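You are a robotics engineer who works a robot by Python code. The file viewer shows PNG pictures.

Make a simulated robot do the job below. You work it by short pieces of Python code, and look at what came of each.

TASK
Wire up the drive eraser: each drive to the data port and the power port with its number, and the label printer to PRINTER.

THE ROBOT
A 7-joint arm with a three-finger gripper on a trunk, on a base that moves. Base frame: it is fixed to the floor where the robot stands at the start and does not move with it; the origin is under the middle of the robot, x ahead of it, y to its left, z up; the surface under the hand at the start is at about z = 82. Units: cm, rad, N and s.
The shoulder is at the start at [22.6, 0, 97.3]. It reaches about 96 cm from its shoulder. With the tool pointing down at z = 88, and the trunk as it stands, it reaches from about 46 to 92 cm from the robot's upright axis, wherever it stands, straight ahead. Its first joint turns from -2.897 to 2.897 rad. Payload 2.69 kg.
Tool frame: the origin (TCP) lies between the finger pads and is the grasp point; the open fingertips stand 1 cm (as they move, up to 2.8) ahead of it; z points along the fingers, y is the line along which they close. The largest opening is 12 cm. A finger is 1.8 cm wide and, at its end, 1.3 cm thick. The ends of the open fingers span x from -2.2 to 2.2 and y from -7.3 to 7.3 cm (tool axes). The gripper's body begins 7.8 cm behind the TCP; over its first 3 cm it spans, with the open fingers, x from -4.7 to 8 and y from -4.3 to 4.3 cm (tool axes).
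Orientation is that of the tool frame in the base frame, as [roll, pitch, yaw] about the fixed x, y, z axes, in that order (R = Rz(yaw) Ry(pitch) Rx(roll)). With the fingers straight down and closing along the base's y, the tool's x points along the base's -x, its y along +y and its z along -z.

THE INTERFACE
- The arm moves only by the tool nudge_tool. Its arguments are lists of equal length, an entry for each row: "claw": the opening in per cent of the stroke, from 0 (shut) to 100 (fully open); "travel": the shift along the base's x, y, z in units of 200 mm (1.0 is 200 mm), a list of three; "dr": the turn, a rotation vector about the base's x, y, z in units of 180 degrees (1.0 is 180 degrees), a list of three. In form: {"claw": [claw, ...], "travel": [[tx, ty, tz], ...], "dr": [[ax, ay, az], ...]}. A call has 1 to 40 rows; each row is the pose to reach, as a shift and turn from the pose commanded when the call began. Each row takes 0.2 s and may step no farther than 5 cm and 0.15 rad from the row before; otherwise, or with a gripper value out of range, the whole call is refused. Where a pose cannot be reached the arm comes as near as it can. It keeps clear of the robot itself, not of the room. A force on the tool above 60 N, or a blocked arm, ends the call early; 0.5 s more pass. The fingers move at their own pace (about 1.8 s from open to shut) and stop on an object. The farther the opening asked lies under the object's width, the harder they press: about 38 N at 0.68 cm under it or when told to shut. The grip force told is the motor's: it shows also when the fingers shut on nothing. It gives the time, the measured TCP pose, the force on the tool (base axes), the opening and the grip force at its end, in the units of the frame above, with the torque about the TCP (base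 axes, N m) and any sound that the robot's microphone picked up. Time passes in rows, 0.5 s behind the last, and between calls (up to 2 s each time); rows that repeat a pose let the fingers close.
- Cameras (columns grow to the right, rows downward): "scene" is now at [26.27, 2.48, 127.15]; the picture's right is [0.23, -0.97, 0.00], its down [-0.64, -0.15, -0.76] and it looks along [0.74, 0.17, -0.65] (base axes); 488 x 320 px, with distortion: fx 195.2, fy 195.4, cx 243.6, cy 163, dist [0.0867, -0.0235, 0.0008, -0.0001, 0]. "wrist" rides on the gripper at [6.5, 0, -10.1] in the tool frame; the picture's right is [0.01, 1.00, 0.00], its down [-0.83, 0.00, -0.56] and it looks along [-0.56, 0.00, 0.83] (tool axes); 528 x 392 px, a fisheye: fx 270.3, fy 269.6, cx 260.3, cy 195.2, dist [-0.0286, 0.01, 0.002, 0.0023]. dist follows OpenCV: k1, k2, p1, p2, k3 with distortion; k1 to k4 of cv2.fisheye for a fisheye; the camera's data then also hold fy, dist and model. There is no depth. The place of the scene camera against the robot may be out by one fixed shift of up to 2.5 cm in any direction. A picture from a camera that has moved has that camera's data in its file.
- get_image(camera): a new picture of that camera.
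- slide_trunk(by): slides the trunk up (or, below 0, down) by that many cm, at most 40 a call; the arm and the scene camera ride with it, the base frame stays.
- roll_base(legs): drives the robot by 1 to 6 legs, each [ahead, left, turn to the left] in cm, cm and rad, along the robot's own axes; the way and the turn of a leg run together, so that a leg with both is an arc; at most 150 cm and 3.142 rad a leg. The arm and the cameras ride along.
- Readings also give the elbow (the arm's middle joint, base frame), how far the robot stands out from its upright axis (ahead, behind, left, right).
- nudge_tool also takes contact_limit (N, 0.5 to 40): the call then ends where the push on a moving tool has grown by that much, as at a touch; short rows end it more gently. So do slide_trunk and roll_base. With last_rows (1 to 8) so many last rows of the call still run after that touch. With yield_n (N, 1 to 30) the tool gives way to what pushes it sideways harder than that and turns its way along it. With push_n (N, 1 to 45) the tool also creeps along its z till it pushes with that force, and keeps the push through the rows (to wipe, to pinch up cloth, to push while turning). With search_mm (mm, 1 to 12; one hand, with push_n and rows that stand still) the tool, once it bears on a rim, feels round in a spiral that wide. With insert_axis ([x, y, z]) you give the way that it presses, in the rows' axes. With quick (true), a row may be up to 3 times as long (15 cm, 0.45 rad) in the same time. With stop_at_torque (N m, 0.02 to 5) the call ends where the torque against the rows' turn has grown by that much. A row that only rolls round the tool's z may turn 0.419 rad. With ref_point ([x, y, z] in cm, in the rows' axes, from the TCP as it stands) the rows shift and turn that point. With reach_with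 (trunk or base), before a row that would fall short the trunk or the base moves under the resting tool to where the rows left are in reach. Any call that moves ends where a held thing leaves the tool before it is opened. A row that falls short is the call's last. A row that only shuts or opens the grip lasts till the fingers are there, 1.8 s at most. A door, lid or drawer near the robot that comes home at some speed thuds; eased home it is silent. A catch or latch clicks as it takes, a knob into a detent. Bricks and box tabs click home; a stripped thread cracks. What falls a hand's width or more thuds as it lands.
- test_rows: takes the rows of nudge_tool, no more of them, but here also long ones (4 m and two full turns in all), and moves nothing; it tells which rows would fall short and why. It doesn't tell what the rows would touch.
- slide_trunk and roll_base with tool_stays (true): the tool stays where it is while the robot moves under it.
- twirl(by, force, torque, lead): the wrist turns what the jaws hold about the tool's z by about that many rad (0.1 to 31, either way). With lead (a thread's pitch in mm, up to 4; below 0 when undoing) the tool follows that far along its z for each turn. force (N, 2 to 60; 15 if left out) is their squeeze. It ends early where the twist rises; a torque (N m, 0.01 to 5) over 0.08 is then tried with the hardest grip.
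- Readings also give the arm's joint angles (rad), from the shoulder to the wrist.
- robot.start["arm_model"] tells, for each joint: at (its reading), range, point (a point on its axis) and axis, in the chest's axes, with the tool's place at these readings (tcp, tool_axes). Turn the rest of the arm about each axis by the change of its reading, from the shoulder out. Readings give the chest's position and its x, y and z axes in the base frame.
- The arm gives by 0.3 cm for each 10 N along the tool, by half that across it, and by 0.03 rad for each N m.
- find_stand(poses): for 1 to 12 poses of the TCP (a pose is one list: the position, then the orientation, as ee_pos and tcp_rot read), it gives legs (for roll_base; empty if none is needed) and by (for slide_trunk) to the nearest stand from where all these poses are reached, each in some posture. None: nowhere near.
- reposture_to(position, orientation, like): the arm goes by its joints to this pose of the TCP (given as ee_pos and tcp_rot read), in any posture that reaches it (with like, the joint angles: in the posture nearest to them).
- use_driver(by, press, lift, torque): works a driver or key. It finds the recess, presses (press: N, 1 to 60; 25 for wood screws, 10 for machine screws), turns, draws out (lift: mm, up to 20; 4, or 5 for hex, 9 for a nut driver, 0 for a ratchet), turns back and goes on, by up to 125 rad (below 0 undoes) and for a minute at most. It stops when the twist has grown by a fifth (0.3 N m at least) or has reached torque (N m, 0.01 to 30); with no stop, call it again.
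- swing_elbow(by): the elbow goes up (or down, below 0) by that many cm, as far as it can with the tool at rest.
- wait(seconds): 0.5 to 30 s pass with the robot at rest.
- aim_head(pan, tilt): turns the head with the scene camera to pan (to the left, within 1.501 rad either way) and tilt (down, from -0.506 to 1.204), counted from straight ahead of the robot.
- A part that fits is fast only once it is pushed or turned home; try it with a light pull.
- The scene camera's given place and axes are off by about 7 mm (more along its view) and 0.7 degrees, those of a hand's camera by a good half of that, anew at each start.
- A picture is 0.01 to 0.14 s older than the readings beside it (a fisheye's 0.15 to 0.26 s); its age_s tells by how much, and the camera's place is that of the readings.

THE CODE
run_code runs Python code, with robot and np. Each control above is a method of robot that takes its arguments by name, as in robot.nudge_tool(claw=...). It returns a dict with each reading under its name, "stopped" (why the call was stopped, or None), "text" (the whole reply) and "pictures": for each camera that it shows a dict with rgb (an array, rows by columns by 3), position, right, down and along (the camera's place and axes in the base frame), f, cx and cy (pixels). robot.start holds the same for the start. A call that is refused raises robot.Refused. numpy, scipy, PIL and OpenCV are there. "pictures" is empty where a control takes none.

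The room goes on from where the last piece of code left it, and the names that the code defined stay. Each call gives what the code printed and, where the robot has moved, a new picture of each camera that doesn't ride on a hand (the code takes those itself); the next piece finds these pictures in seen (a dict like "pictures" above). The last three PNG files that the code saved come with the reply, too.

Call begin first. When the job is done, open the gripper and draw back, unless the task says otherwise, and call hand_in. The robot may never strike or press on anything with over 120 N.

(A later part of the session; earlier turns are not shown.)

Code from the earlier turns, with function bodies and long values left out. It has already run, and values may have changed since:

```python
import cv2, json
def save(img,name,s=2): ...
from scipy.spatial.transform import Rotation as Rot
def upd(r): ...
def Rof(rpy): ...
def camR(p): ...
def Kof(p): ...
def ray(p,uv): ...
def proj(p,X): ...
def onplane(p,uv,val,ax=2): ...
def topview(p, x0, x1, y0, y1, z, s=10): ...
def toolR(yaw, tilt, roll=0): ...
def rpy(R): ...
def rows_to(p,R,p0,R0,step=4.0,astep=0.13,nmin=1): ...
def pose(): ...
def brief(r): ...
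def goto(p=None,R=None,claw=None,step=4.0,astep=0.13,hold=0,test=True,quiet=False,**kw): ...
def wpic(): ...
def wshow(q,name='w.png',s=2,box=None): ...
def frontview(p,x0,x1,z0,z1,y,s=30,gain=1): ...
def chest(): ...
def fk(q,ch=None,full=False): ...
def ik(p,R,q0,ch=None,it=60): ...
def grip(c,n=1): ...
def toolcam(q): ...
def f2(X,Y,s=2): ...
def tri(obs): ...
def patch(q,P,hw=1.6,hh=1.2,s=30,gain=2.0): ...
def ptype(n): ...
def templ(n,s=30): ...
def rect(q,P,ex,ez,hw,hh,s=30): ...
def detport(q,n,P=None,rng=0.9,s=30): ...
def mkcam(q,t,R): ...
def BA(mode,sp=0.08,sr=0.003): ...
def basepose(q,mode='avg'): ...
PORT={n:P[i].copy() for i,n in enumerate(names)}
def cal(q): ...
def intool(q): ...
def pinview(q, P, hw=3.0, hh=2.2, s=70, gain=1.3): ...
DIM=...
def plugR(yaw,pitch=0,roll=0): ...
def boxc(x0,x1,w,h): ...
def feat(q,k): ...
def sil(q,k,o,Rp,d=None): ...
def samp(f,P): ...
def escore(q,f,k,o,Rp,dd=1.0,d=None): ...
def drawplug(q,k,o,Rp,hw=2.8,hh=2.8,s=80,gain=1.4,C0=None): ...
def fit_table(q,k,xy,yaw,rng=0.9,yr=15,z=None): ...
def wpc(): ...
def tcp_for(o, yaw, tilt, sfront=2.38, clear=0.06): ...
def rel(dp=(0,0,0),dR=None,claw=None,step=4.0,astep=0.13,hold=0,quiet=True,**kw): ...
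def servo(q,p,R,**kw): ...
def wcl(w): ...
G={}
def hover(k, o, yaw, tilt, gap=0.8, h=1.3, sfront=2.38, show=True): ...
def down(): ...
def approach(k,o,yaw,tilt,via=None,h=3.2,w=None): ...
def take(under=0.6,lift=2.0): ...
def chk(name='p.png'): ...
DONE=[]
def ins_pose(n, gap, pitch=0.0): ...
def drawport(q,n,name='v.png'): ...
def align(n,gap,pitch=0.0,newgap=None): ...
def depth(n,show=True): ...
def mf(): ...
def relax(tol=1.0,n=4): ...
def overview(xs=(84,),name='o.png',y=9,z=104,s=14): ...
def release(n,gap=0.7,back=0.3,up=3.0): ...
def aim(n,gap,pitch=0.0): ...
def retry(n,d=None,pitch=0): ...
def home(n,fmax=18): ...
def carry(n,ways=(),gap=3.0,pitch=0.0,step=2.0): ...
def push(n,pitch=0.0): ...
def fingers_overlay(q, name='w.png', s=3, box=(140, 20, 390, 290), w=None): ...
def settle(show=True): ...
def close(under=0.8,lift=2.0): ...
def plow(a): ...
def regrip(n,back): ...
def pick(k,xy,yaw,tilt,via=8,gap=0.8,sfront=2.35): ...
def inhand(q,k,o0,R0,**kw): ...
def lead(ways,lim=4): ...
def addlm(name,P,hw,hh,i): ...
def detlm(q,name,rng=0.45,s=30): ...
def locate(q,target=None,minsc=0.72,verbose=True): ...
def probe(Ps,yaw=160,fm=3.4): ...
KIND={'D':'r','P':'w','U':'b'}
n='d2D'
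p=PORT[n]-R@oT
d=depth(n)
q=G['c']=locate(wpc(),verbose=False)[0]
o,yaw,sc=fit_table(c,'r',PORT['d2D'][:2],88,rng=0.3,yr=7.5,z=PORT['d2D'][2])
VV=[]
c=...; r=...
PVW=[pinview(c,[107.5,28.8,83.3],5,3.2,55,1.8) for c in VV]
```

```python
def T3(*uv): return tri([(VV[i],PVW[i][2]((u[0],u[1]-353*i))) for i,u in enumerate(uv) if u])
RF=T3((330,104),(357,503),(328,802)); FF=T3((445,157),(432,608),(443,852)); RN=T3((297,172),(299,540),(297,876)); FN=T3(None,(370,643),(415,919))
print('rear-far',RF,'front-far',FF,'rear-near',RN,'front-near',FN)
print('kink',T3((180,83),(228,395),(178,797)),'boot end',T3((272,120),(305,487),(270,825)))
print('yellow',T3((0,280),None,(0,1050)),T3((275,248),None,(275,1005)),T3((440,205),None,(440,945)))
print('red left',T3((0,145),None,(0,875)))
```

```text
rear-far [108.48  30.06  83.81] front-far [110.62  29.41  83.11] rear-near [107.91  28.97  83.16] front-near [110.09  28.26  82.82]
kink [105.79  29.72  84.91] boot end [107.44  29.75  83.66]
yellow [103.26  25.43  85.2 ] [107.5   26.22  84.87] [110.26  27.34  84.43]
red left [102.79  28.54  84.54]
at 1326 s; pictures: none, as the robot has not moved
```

```python
def gg(P,R=None,lim=3,step=1.0,**kw):
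    r=goto(P,R,quiet=True,contact_limit=lim,step=step,astep=0.08,**kw)
    if r['stopped']: raise RuntimeError('contact')
    return r
gg([108,24,96],toolR(140,0),claw=wcl(1.8)); grip(wcl(1.8),2)
Rc=Rot.from_euler('x',10,degrees=True).as_matrix()@toolR(183,0); print('tool z',Rc[:,2])
tip=np.array([106.85,29.4,83.8]); pc=tip-2.78*Rc[:,2]
gg(pc-6*Rc[:,2],Rc); r=gg(pc-3*Rc[:,2],Rc,hold=3); print(r['joint angles'])
q=wpc(); q=mkcam(q,q['position']+[-0.14,0.04,0],camR(q)); q['tcp']=q['tcp']+[-0.14,0.04,0]
s=4; im=np.clip(cv2.resize(q['rgb'],None,fx=s,fy=s,interpolation=cv2.INTER_CUBIC)*1.7,0,255).astype(np.uint8); w=1.8
for x0,x1,sg in((0.4,2.2,1),(-2.2,-.4,1),(-.9,.9,-1)):
    X=np.array([[x0,sg*w/2,2.3],[x1,sg*w/2,2.3],[x1,sg*(w/2+1.3),2.3],[x0,sg*(w/2+1.3),2.3]])@Rc.T+pc
    cv2.polylines(im,[((proj(q,X)+.5)*s).astype(np.int32)],True,(0,255,0),1,cv2.LINE_AA)
for X in([105.79,29.72,84.91],[107.44,29.75,83.66]): cv2.circle(im,tuple(int(v) for v in (proj(q,X)[0]+.5)*s),4,(0,255,255),1)
save(np.ascontiguousarray(im[50*s:260*s,170*s:360*s][::-1,::-1]),'w.png',1)
```

```text
tool z [ 0.    0.17 -0.98]
[1.213, 1.71, -1.393, 1.19, 1.637, -1.614, -1.627]
at 1334 s; pictures: scene, w.png
```

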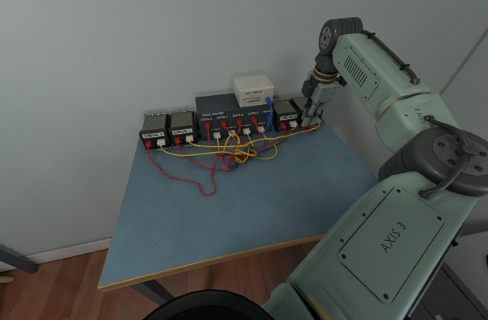

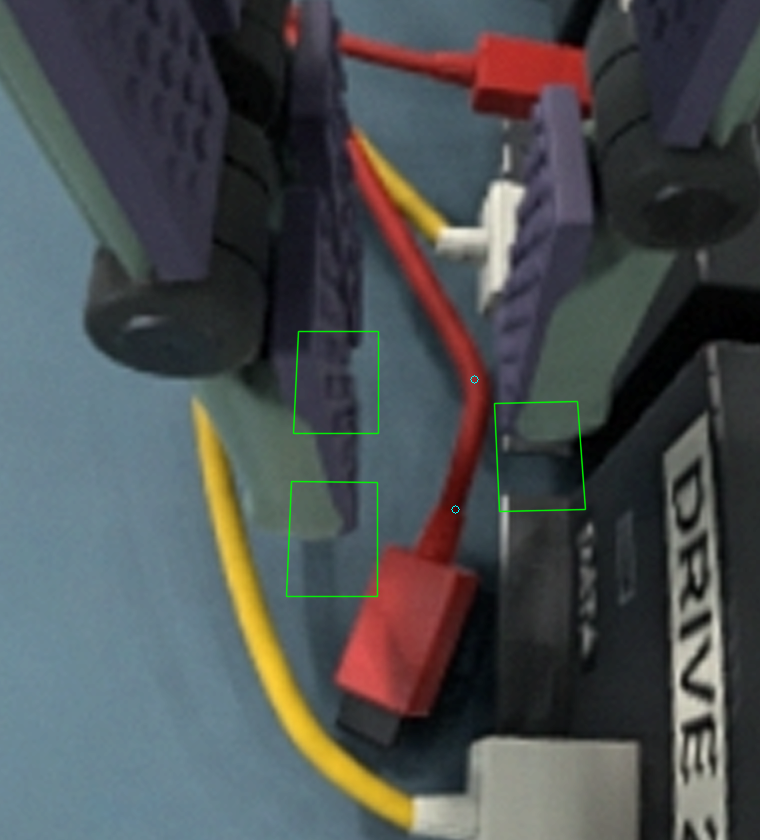

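```python
r=servo(q,pc+[0,0.1,0],Rc,step=0.2,hold=1,contact_limit=2.5); print(r['stopped'],r['ee_pos'],r['force'])
if not r['stopped']:
    r=grip(wcl(0.1),3); print(r['gripper_width'],r['finger_force'],mf())
    r=rel([0,-0.8,4.5],step=0.3,hold=2,contact_limit=2.5); print(r['stopped'],r['force'],r['gripper_width'])
wshow(wpc(),s=3,box=(140,0,390,280))
```

```text
None [106.92, 29.09, 86.45] [0.5, -0.8, 0.0]
0.19 38.0 [-0.02 -0.05 -0.01]
None [0.3, 0.4, -0.2] 0.19
at 1344 s; pictures: scene, w.png
```

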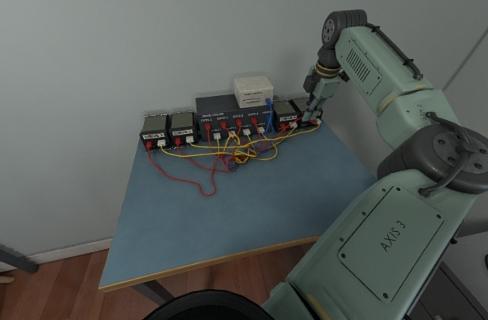

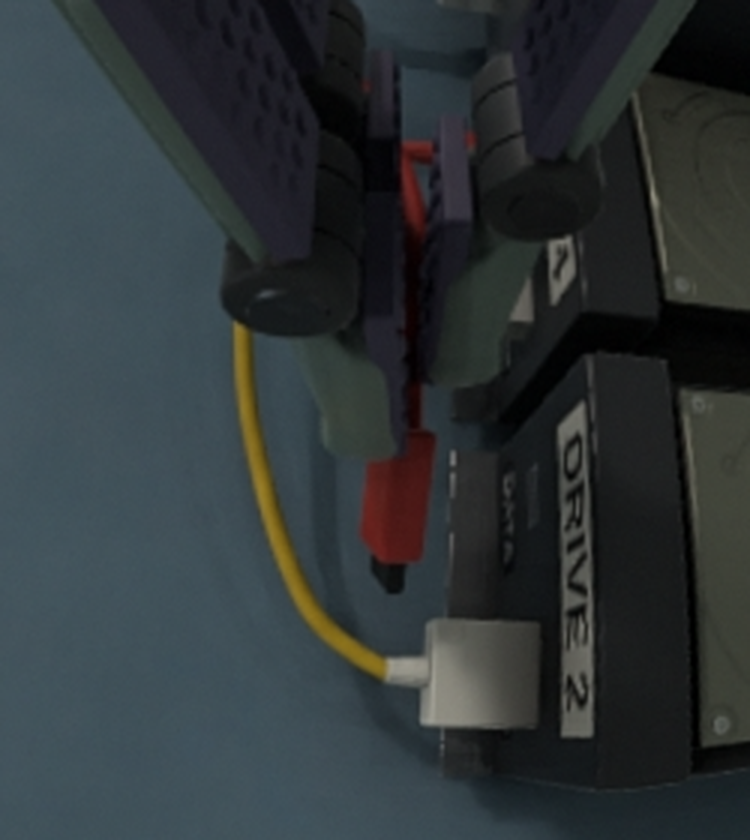

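```python
gg([106.5,27,93],step=0.6); r=gg([106,17,93],toolR(172,0),step=0.8); print(r['force'])
Rd=Rot.from_euler('z',-12,degrees=True).as_matrix()@Rot.from_euler('x',-25,degrees=True).as_matrix()@toolR(180,0)
r=gg(np.array([106,14,87])-2.78*Rd[:,2],Rd,step=0.8,hold=2); print(r['force'],r['joint angles'])
wshow(wpc(),s=2.5,box=(110,0,420,300))
```

```text
[-0.3, 0.5, -0.2]
[0.9, -0.5, -0.2] [1.196, 1.881, -1.719, 1.133, 1.963, -1.998, -1.44]
at 1352 s; pictures: scene, w.png
```

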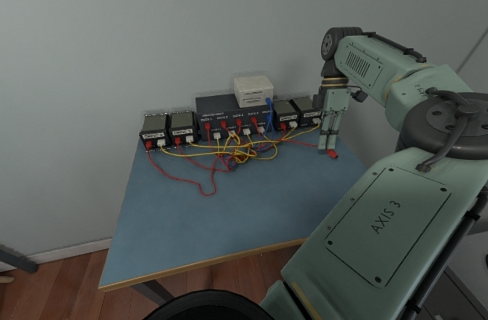

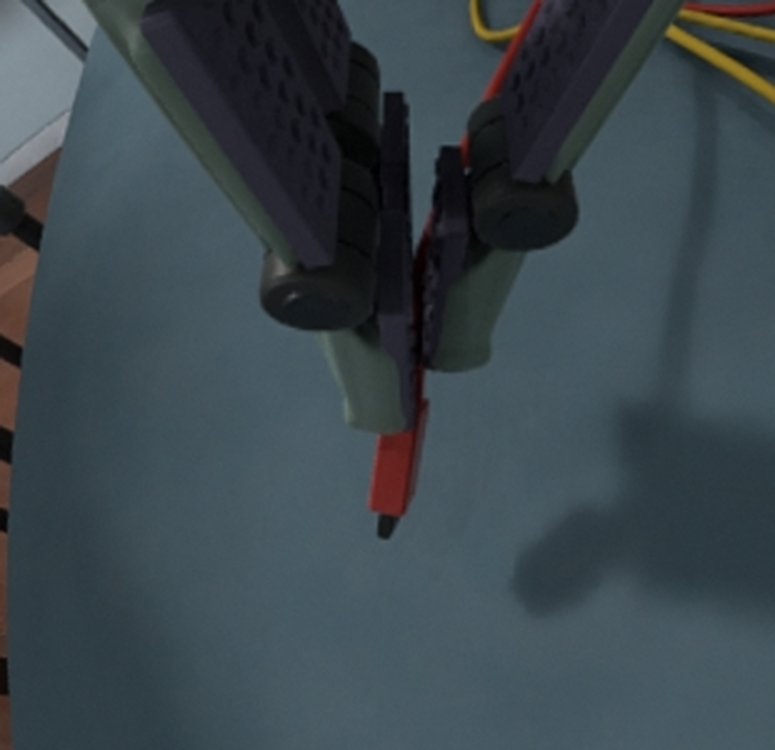

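```python
r=rel([0,0,-4.6],step=0.15,contact_limit=1.8); print(r['stopped'],r['ee_pos'],r['force'])
wshow(wpc(),'w1.png',s=2.5,box=(140,0,390,280))
grip(wcl(2.5),2); r=rel(-Rd[:,2]*4,step=0.5,contact_limit=2.5); print(r['stopped'])
gg([108,15,94],toolR(120,5),claw=70); gg([108,16,92],toolR(90,10),hold=3); wshow(wpc(),s=2)
```

```text
stopped in row 24: the force on the tool changed by as much as was asked; the commanded pose now lies on the row's line, as far along as the tool got [106.19, 15.41, 86.3] [0.7, 0.4, -0.3]
None
at 1365 s; pictures: scene, w1.png, w.png
```

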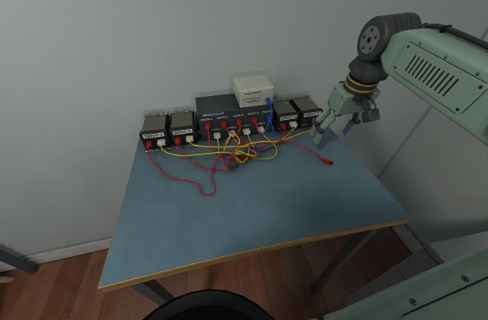

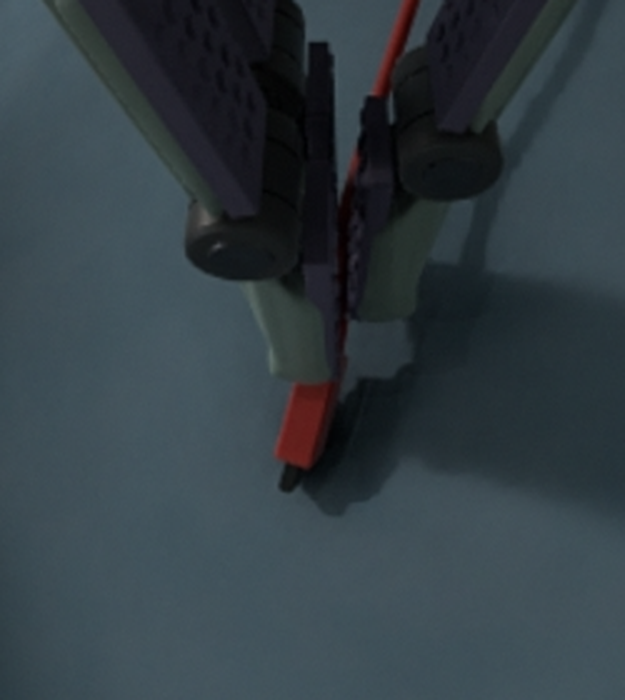

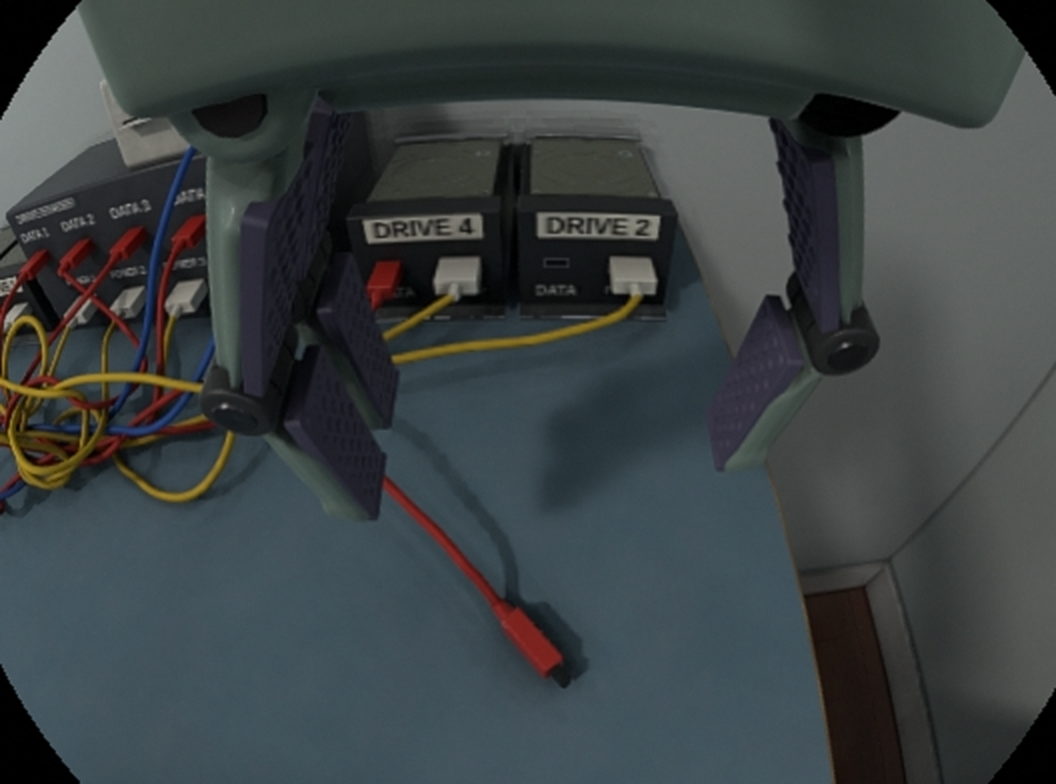

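```python
VV=[]
for P,yw,tl in [((107,17,89),90,15),((106,14.5,88.5),20,5),((106.5,14.5,88.5),-45,0)]:
    r=gg(P,toolR(yw,tl),hold=3,claw=60); q=wpc(); q=mkcam(q,q['position']+[-0.14,0.04,0],camR(q)); q['tcp']=q['tcp']+[-0.14,0.04,0]; VV.append(q); print(r['joint angles'])
PVW=[pinview(c,[107.5,13.8,82.7],3.2,2.5,70,1.8) for c in VV]
save(np.hstack([v[0] for v in PVW]),'p.png',1)
```

```text
[1.628, 1.819, -1.471, 1.672, 1.817, -1.384, 0.063]
[1.55, 1.883, -1.527, 1.669, 1.794, -1.566, 1.347]
[1.524, 1.885, -1.55, 1.569, 1.887, -1.59, 2.402]
at 1375 s; pictures: scene, p.png
```

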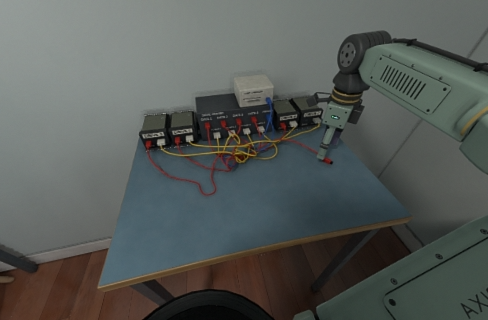

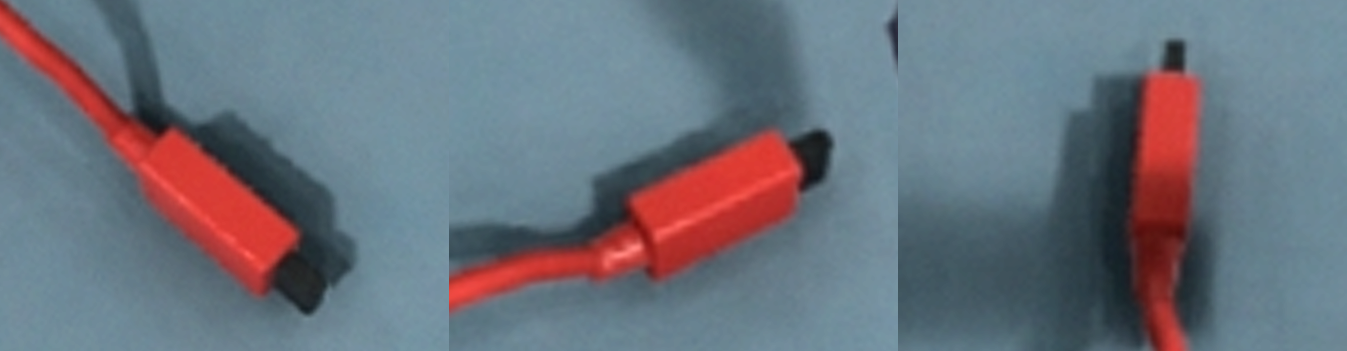

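```python
DIM['e']=dict(L=2.3,W=0.8,H=1.4,nl=0.7,nw=0.32,nh=1.0)
_feat=feat
def feat(q,k): return _feat(q,'r' if k=='e' else k)
q=VV[-1]; o,yaw,sc=fit_table(q,'e',(108.3,12.9),-48,rng=1.2); print(o,yaw,sc); save(drawplug(q,'e',o,plugR(yaw),s=60),'p0.png',1)
Rp=plugR(yaw); f,l=Rp[:,0],Rp[:,1]; w=6.0
tipc=o-1.15*f+l*(w/2-0.4-0.5); tipc[2]=83.1
Rt=toolR(yaw,0); pc=tipc+[0,0,2.55]
r=servo(q,pc+[0,0,2],Rt,claw=wcl(w),hold=3)
r=rel([0,0,-2],step=0.3,contact_limit=2.5,hold=1); print(r['stopped'],r['ee_pos'])
r=rel(l*2.2,step=0.12,contact_limit=2.5,hold=1); print(r['stopped'],r['force'])
r=rel([0,0,3],step=0.6,contact_limit=2.5); r=rel(-l*3.2-f*1.2,hold=3); wshow(wpc(),s=2.5,box=(110,0,420,300))
```

```text
[107.87  12.37  82.7 ] -51.421584135101575 0.6714573878319386
None [109.0, 14.56, 85.68]
None [0.0, -0.2, -0.6]
at 1385 s; pictures: scene, p0.png, w.png
```

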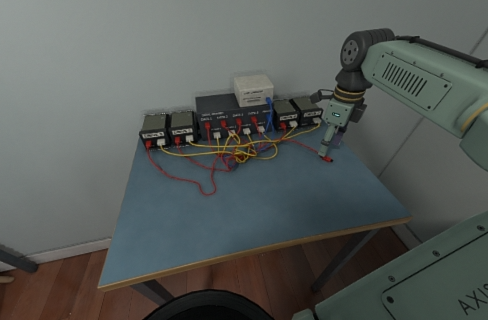

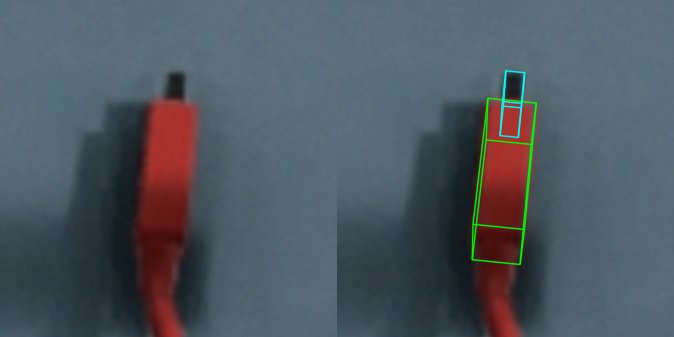

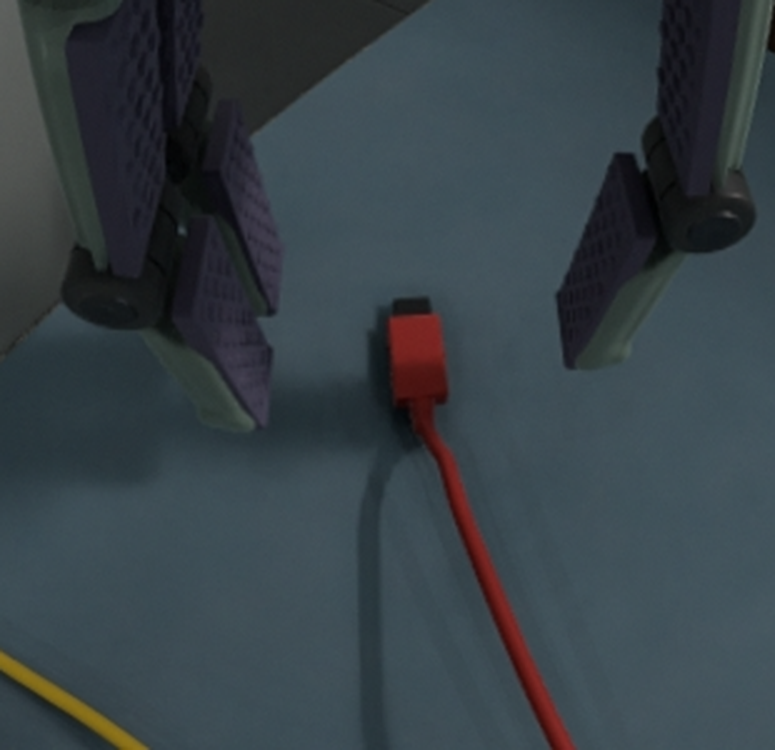

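```python
q=wpc(); o2,y2,sc=fit_table(q,'r',(o+1.15*l)[:2],yaw+3,rng=1.2); print(o2,y2,sc)
pick('r',o2[:2],y2,4,via=None,gap=0.8,sfront=2.4)
```

```text
[108.63  13.14  82.4 ] -46.81159047664992 0.6502993789192886
q [1.477, 1.909, -1.597, 1.538, 1.868, -1.609, 2.442] elbow [104.37, -20.05, 111.11]
fit [108.64  13.32  82.4 ] -47.0 0.66
fit [108.72  13.19  82.4 ] -46.9 0.54 corr [ 0.16 -0.02 -0.06]
at 1387 s; pictures: scene, p0.png, p.png, w.png
```

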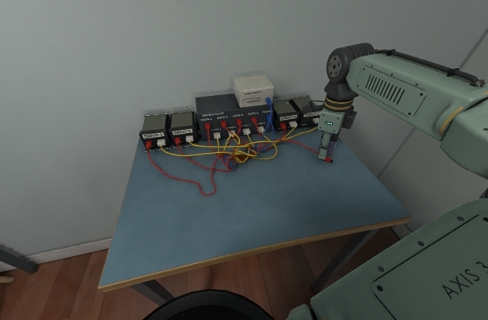

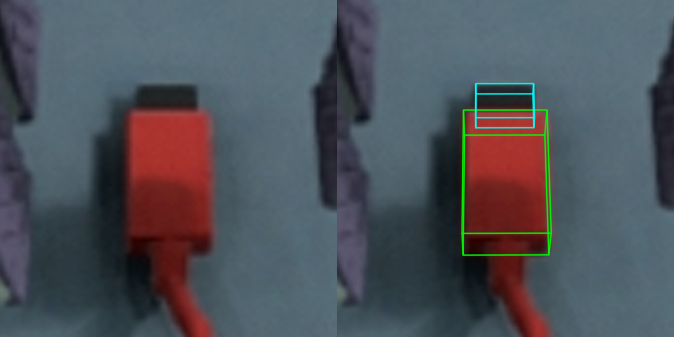

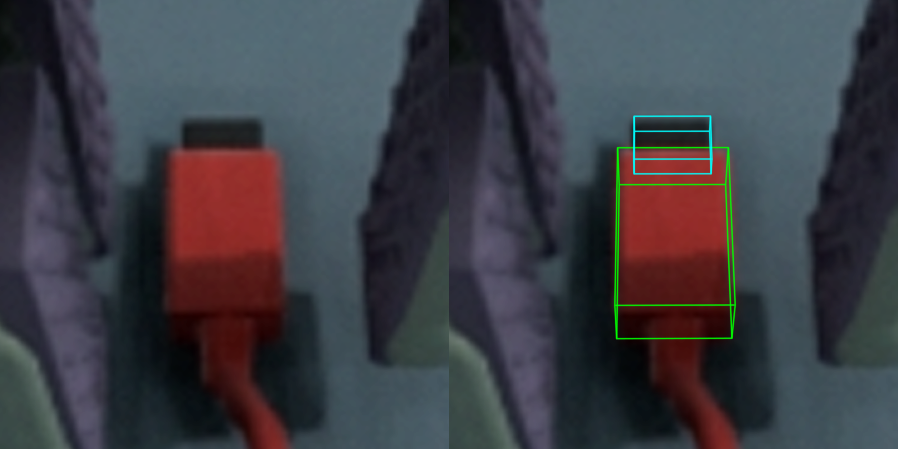

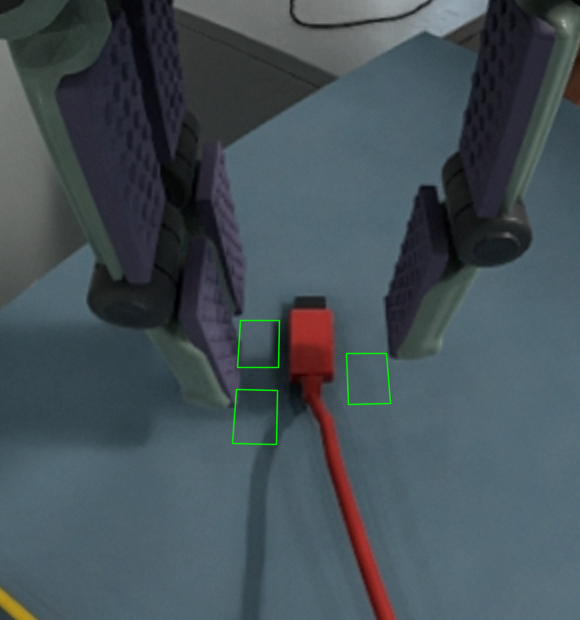

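```python
take(under=0.7,lift=3)
lead([(106,19,92,-10),(107,23,92,10)],lim=2.5)
probe([(108.5,23.5,92),(110,24,91),(111.5,24,90.5),(113,24,90.5),(114.5,24,90.5)],yaw=10,fm=2.3)
```

```text
touch z-target 0.0 [-0.4, 0.1, 0.3] True
last corr [-0.15  0.05  0.  ] oT [-2.39 -0.01  2.77]
w 1.39 ff 37.5 F [0.0, 0.5, 0.5]
in hand [-2.34 -0.01  2.78] dev [-0.06 -0.01 -0.    0.04 -0.23  0.03] score 0.46
way [105.96, 18.86, 91.97] F [-0.3, 0.5, 0.9] w 1.39 []
way [107.26, 22.96, 92.0] F [1.0, 0.7, -1.3] w 1.39 []
[108.36, 23.56, 92.3] [0.25 0.2  0.04] 0.3 None []
[110.1, 24.04, 90.78] [-0.23  0.02 -0.02] 0.2 None []
[111.29, 23.96, 90.6] [-1.44 -0.13 -0.16] 1.4 None []
[113.15, 24.02, 90.51] [-1.9  -0.43 -0.2 ] 2.0 None []
[114.31, 24.09, 90.33] [-2.88 -0.49 -0.29] 2.9 None []
at 1413 s; pictures: scene, p.png
```

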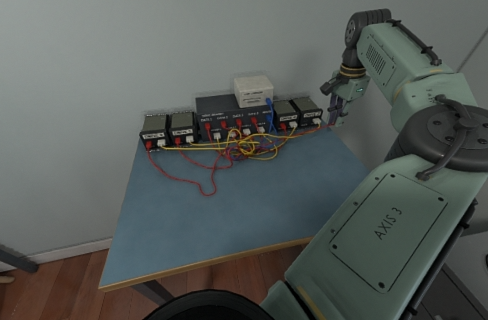

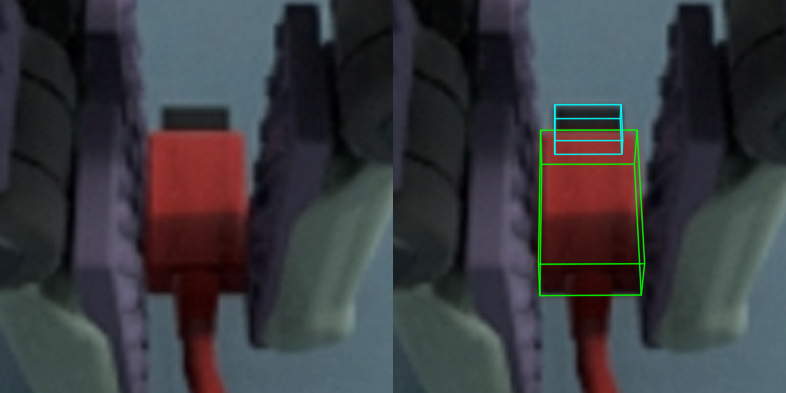

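```python
probe([(112,24,90.5),(110,24,91)],yaw=10,fm=9)
lead([(109,25,92,50),(108.4,27,92,90)],lim=2.5)
n='d2D'; p,R=ins_pose(n,0.45); gg(p+[0.14,-0.1,2.2],R,hold=3,lim=2.5); print(mf())
q=wpc(); G['oT'],G['RT'],x,sc=inhand(q,'r',G['oT0'],G['RT0']); c,mk=locate(q); p,R=ins_pose(n,0.45); print(x,p+[0,0,2.2]-c['tcp'])
wshow(q,s=2)
```

```text
[112.11, 23.99, 90.65] [-0.35  0.02 -0.07] 0.4 None []
[110.14, 23.91, 90.91] [-0.04  0.17 -0.13] 0.2 None []
way [108.75, 25.07, 91.93] F [0.1, -0.4, 0.1] w 1.39 []
way [108.51, 27.06, 92.13] F [-1.0, 0.9, 0.1] w 1.42 []
[ 0.15 -0.07  0.  ]
marks [('L40', 0.92), ('L41', 0.95), ('TPR', 0.96)] shift [0.02 0.05 0.05] res px 0.07
[-0.07  0.02 -0.   -1.62 -0.26 -0.  ] [-0.08  0.16 -0.01]
at 1428 s; pictures: scene, w.png
```

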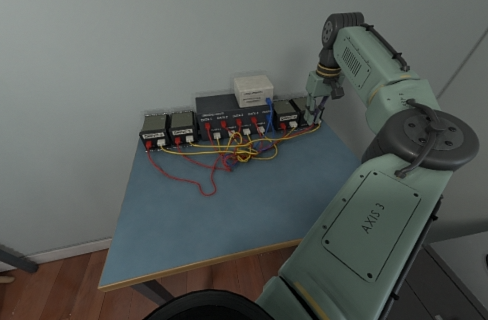

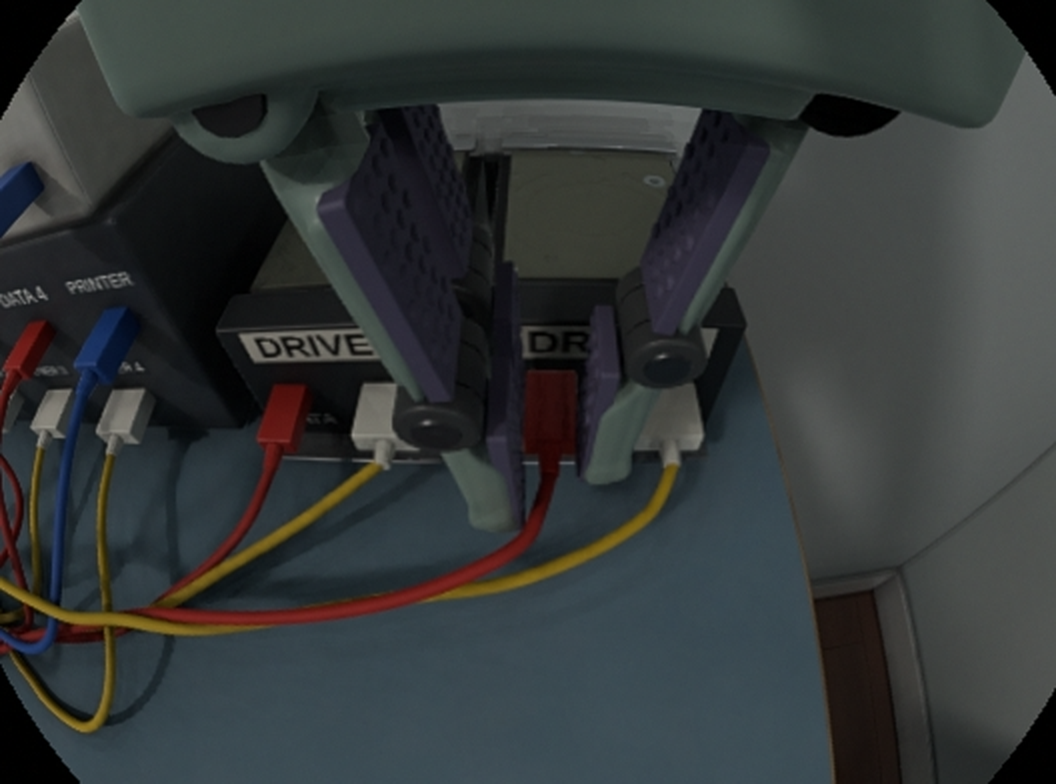

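```python
r=servo(c,p,R,step=0.2,hold=2,contact_limit=2.5); print(r['stopped'],r['force'])
for i in range(3):
    e=aim(n,0.45); print('aim',e)
    if abs(e[0])<0.05 and abs(e[2])<0.05: break
    rel(e*0.7,hold=2)
r=rel([0,e[1]+0.45+0.6,0],step=0.07,contact_limit=8); print('stage1',r['force'],bool(r['stopped'])); d=depth(n)
if d[1]<-0.63: d=retry(n)
if d[1]>-0.63: print(home(n))
wshow(wpc(),s=3,box=(140,0,390,260))
```

```text
None [-1.2, -0.4, 0.4]
aim [ 0.07 -0.06  0.04]
aim [0.08 0.03 0.05]
aim [-0.    0.03 -0.04]
stage1 [0.0, -2.3, 2.2] True
body front - port [ 0.04 -0.6   0.05] in-hand dev [-0.07  0.02 -0.   -1.42 -0.23  0.  ]
body front - port [ 0.04 -0.6   0.05] in-hand dev [-0.07  0.01 -0.   -1.47 -0.18  0.02]
stage2 [-0.3, -5.1, 1.7] [-0.07, 0.02, 0.01] True ['heard: snap']
body front - port [ 0.02 -0.04  0.05] in-hand dev [-0.07  0.02 -0.01 -1.38 -0.36  0.04]
True
at 1444 s; pictures: scene, v.png, w.png
```

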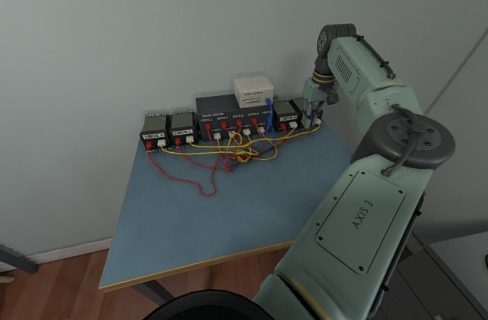

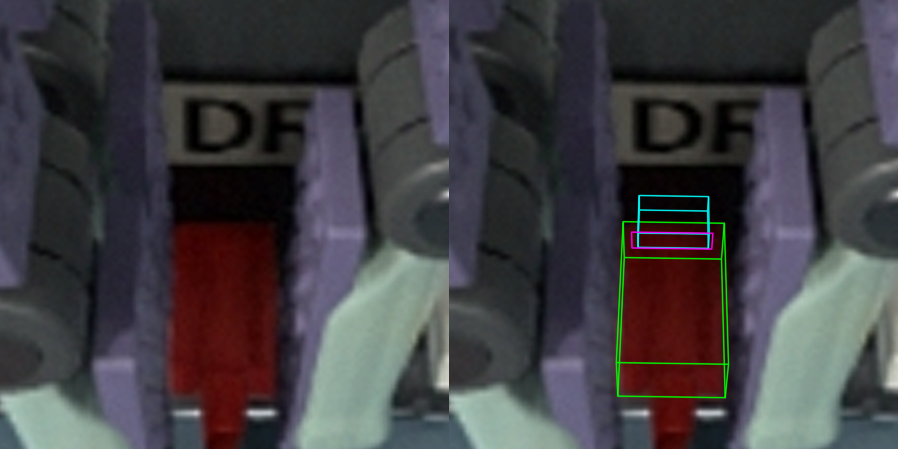

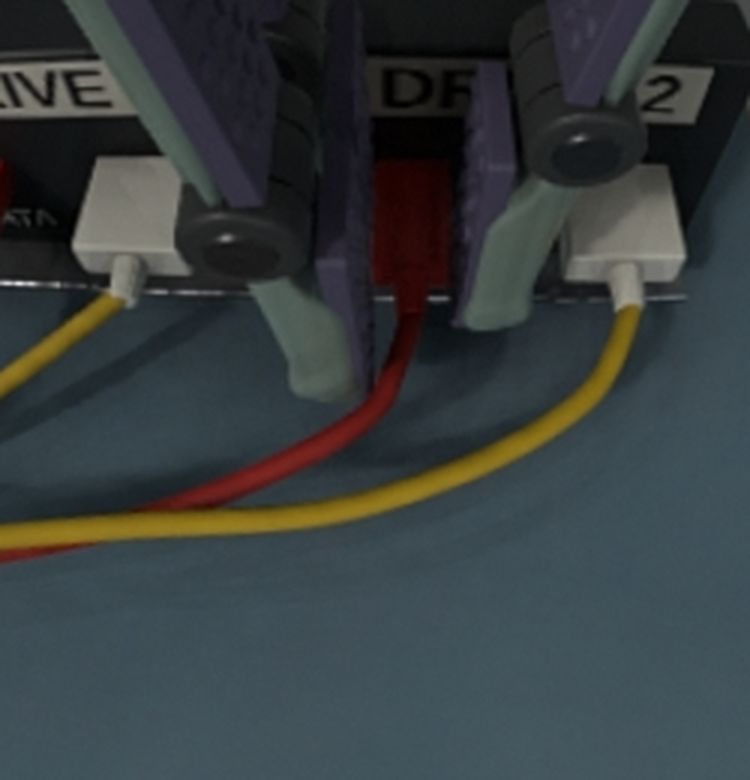

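```python
F=relax(1.5,5)
for i in range(5):
    rel([0,-0.06,0],hold=1); F=mf()
    if F[1]>2.3: break
print('pull',F); depth(n,False); print(relax(1.2,3))
grip(wcl(2.2),2); print(mf()); ims=[]
for i in range(4):
    r=rel([0,-0.02,0.5],step=0.1,contact_limit=2,hold=2); F=mf(); print(r['ee_pos'],F,r['stopped'])
    ims.append(wpc()['rgb'][60:240,190:330][::-1,::-1])
    if r['stopped'] or np.linalg.norm(F)>1.5: break
save(np.clip(np.hstack(ims)*1.5,0,255).astype(np.uint8),'w.png',2.5)
```

```text
pull [ 0.98  2.67 -0.56]
body front - port [ 0.02 -0.08  0.05] in-hand dev [-0.09  0.02 -0.01 -1.44 -0.28 -0.02]
[ 0.16 -0.11  0.23]
[ 0.09 -0.24  0.5 ]
[108.59, 29.49, 88.02] [-0.33 -0.38 -0.33] None
[108.63, 29.51, 88.59] [-0.18 -0.03  0.01] None
[108.52, 29.38, 89.22] [ 0.07 -0.19  0.36] None
[108.51, 29.4, 89.44] [0.2  0.18 0.2 ] None
at 1460 s; pictures: scene, w.png
```

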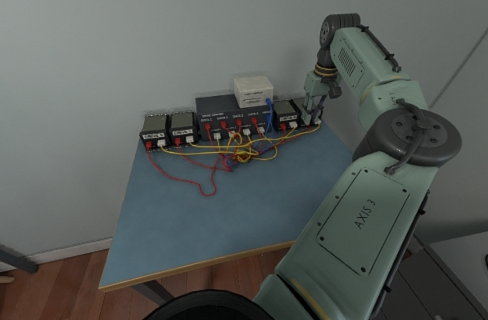

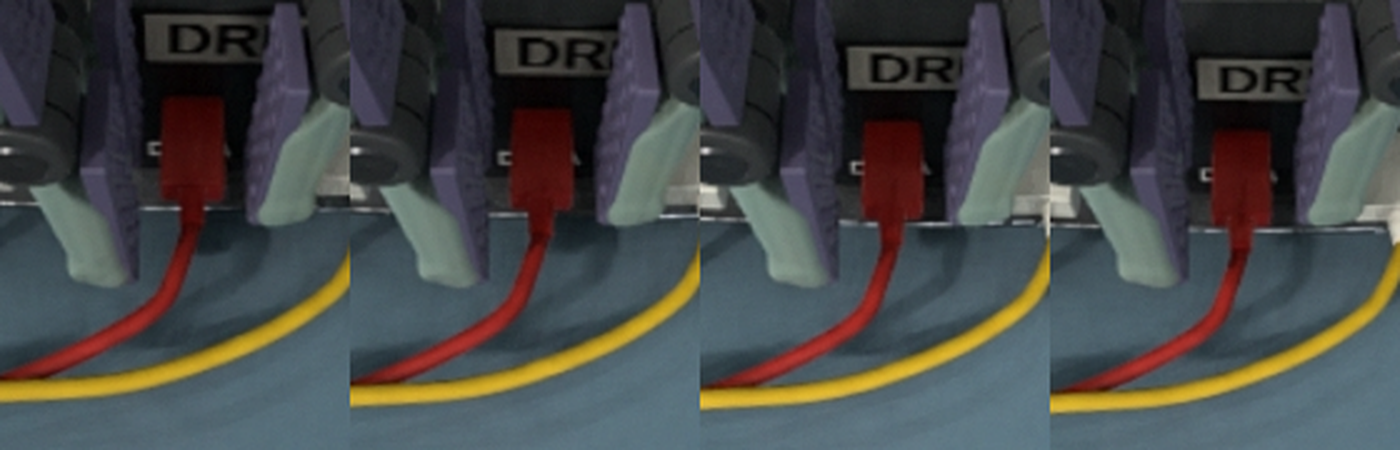

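```python
DONE.append('d2D')
r=rel([0,-0.3,3],step=0.4,contact_limit=2); assert not r['stopped']
gg([108.5,26,96],toolR(90,8),claw=100); grip(100,2); upd(robot.wait(seconds=15))
def check(seq):
    tiles=[]
    for P,ns in seq:
        p0=pose()[0]
        if (p0[0]-93)*(P[0]-93)<0 or abs(P[0]-93)<11 or abs(p0[0]-93)<11:
            gg([p0[0],23,102],step=2); gg([P[0],23,102],step=2)
        gg(P,toolR(90,12),hold=3,step=2); c,mk=locate(wpc(),verbose=False)
        for n in ns:
            k=KIND[ptype(n)]; o,yaw,sc=fit_table(c,k,PORT[n][:2],90,rng=0.3,yr=0,z=PORT[n][2])
            print(n,'offset',(o-PORT[n])[:2],'yaw',round(yaw,1),'score',round(sc,2),len(mk))
            t=drawplug(c,k,PORT[n],plugR(90),1.7,2.2,50,1.7).copy(); cv2.putText(t,n,(3,14),0,0.5,(255,255,0)); tiles.append(t)
    save(np.vstack([np.hstack(tiles[i:i+3]) for i in range(0,18,3)]),'chk.png',1.2)
check([((110,27,93.5),['d2D','d2P']),((103.5,26,98),['d4D','d4P']),((94.5,25,100),['PR','LP']),((89,25,100),['D4','P4']),((82.5,26,96.5),['P2','D3','P3']),((75.5,26,95.5),['D1','P1','D2']),((64.5,27,93),['d1D','d1P']),((55.5,27,93),['d3D','d3P'])])
```

```text
d2D offset [ 0.01 -0.01] yaw 90.1 score 0.44 2
d2P offset [-0.    0.01] yaw 89.9 score 0.82 2
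no landmarks seen
d4D offset [-0.07  0.07] yaw 89.6 score 0.57 0
d4P offset [-0.02  0.16] yaw 89.9 score 0.85 0
no landmarks seen
PR offset [-0.01  0.08] yaw 90.2 score 0.42 0
LP offset [-0.07  0.03] yaw 91.5 score 0.33 0
no landmarks seen
D4 offset [0.03 0.02] yaw 90.1 score 0.52 0
P4 offset [ 0.02 -0.01] yaw 92.5 score 0.78 0
no landmarks seen
P2 offset [-0.07  0.08] yaw 94.2 score 0.55 0
D3 offset [0.05 0.04] yaw 89.6 score 0.61 0
P3 offset [0.02 0.04] yaw 92.3 score 0.71 0
D1 offset [ 0.03 -0.08] yaw 90.0 score 0.49 2
P1 offset [-0.01 -0.06] yaw 89.3 score 0.88 2
D2 offset [ 0.03 -0.07] yaw 89.8 score 0.67 2
d1D offset [ 0.   -0.05] yaw 90.5 score 0.69 4
d1P offset [0.03 0.02] yaw 90.2 score 0.95 4
d3D offset [ 0.01 -0.03] yaw 90.6 score 0.69 3
d3P offset [-0.03  0.01] yaw 91.4 score 0.89 3
at 1534 s; pictures: scene, chk.png
```

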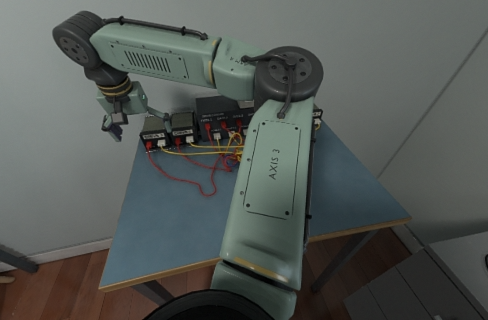

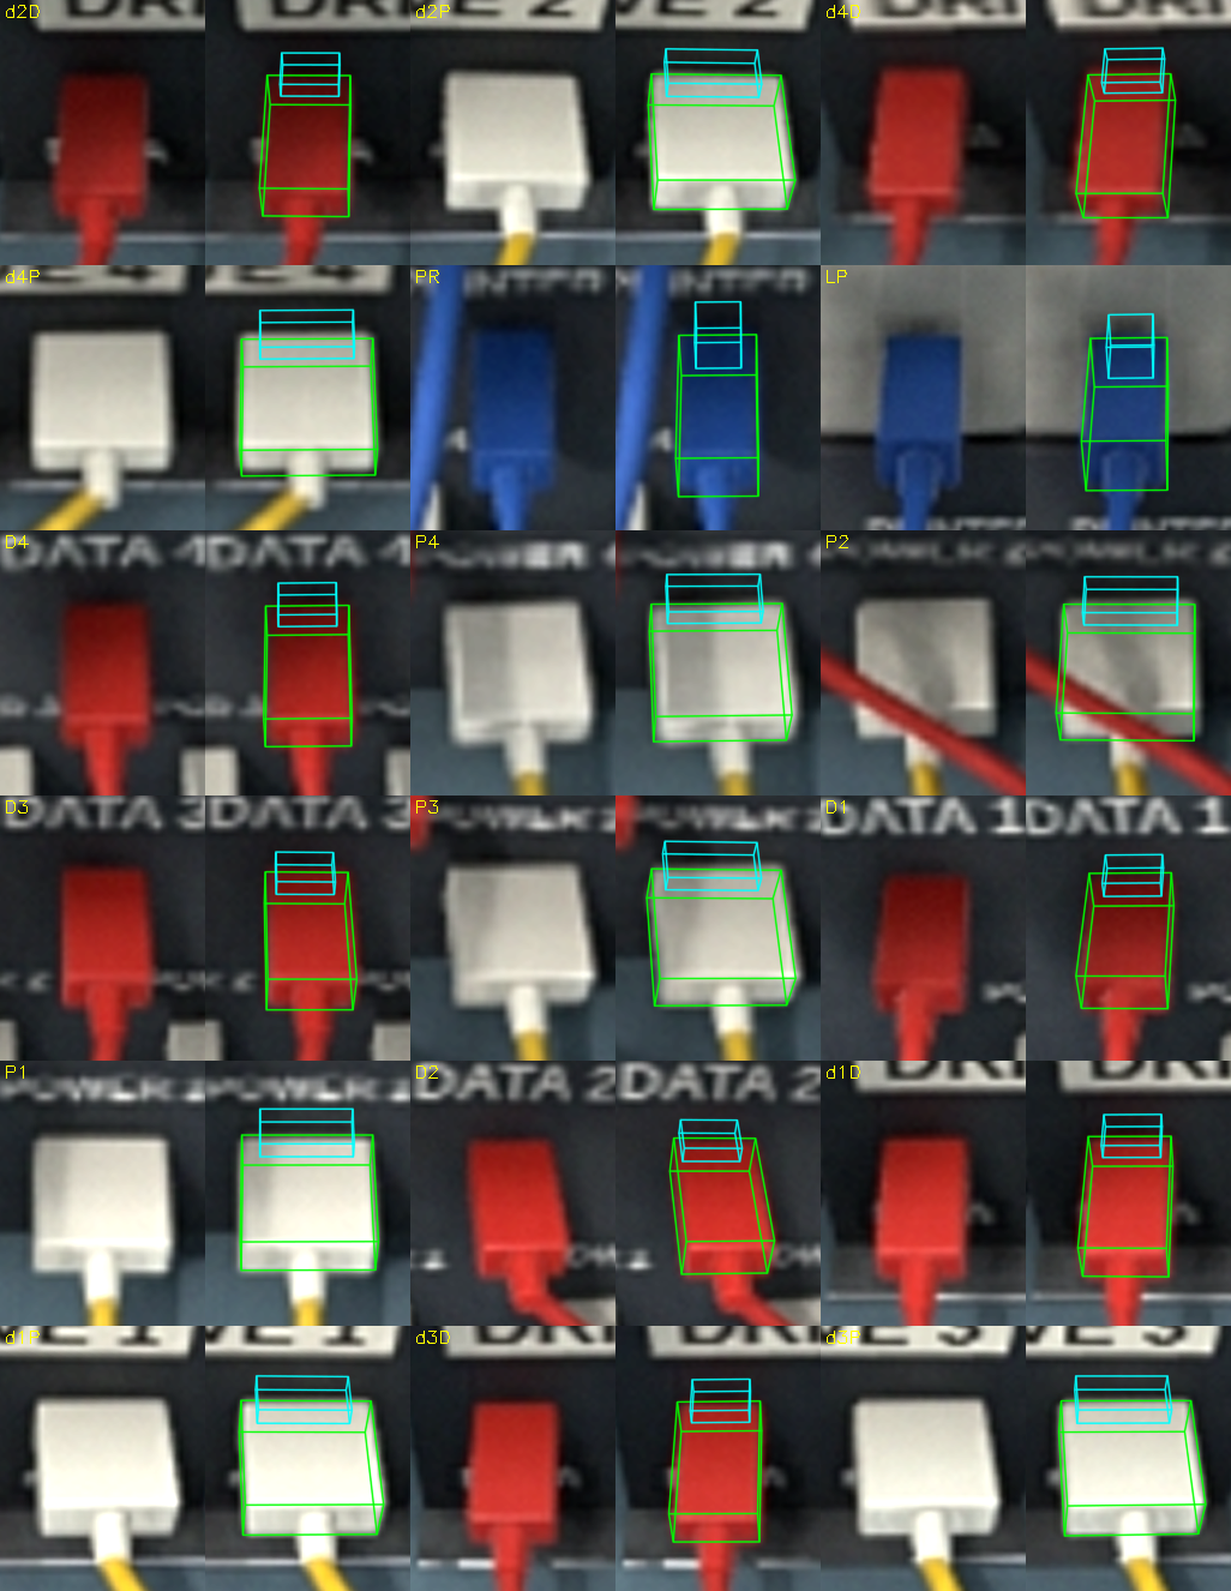

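```python
gg([57,20,102],step=2); gg([82,10,104],toolR(90,25),step=2.5,hold=2); upd(robot.wait(seconds=5))
wshow(wpc(),s=2)
r=goto([74,0,112],toolR(90,10),quiet=True); brief(r)
```

```text
t 1556.4 p [ 74.23  -0.03 112.21] rpy [3.138, 0.184, -1.575] F [0.0, -0.2, -0.5] M [-0.02, 0.01, -0.01] w 12.0 ff 0.0 stop: None
   >> ["joints allow a turn about the tool's z of: [0.0, -4.014]"]
at 1556 s; pictures: scene, w.png
```

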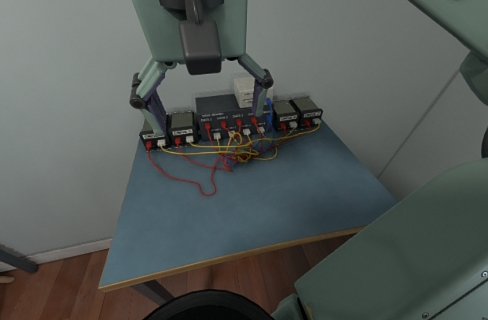

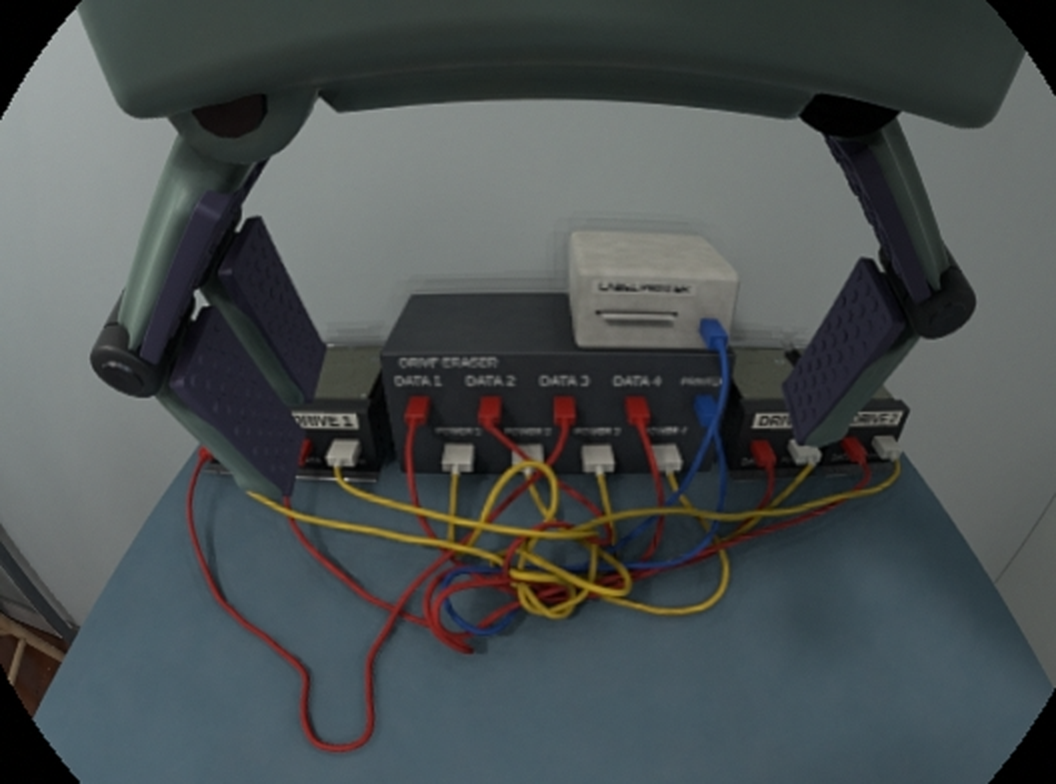

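Request:
hand_in()

```text
Handed in.
```

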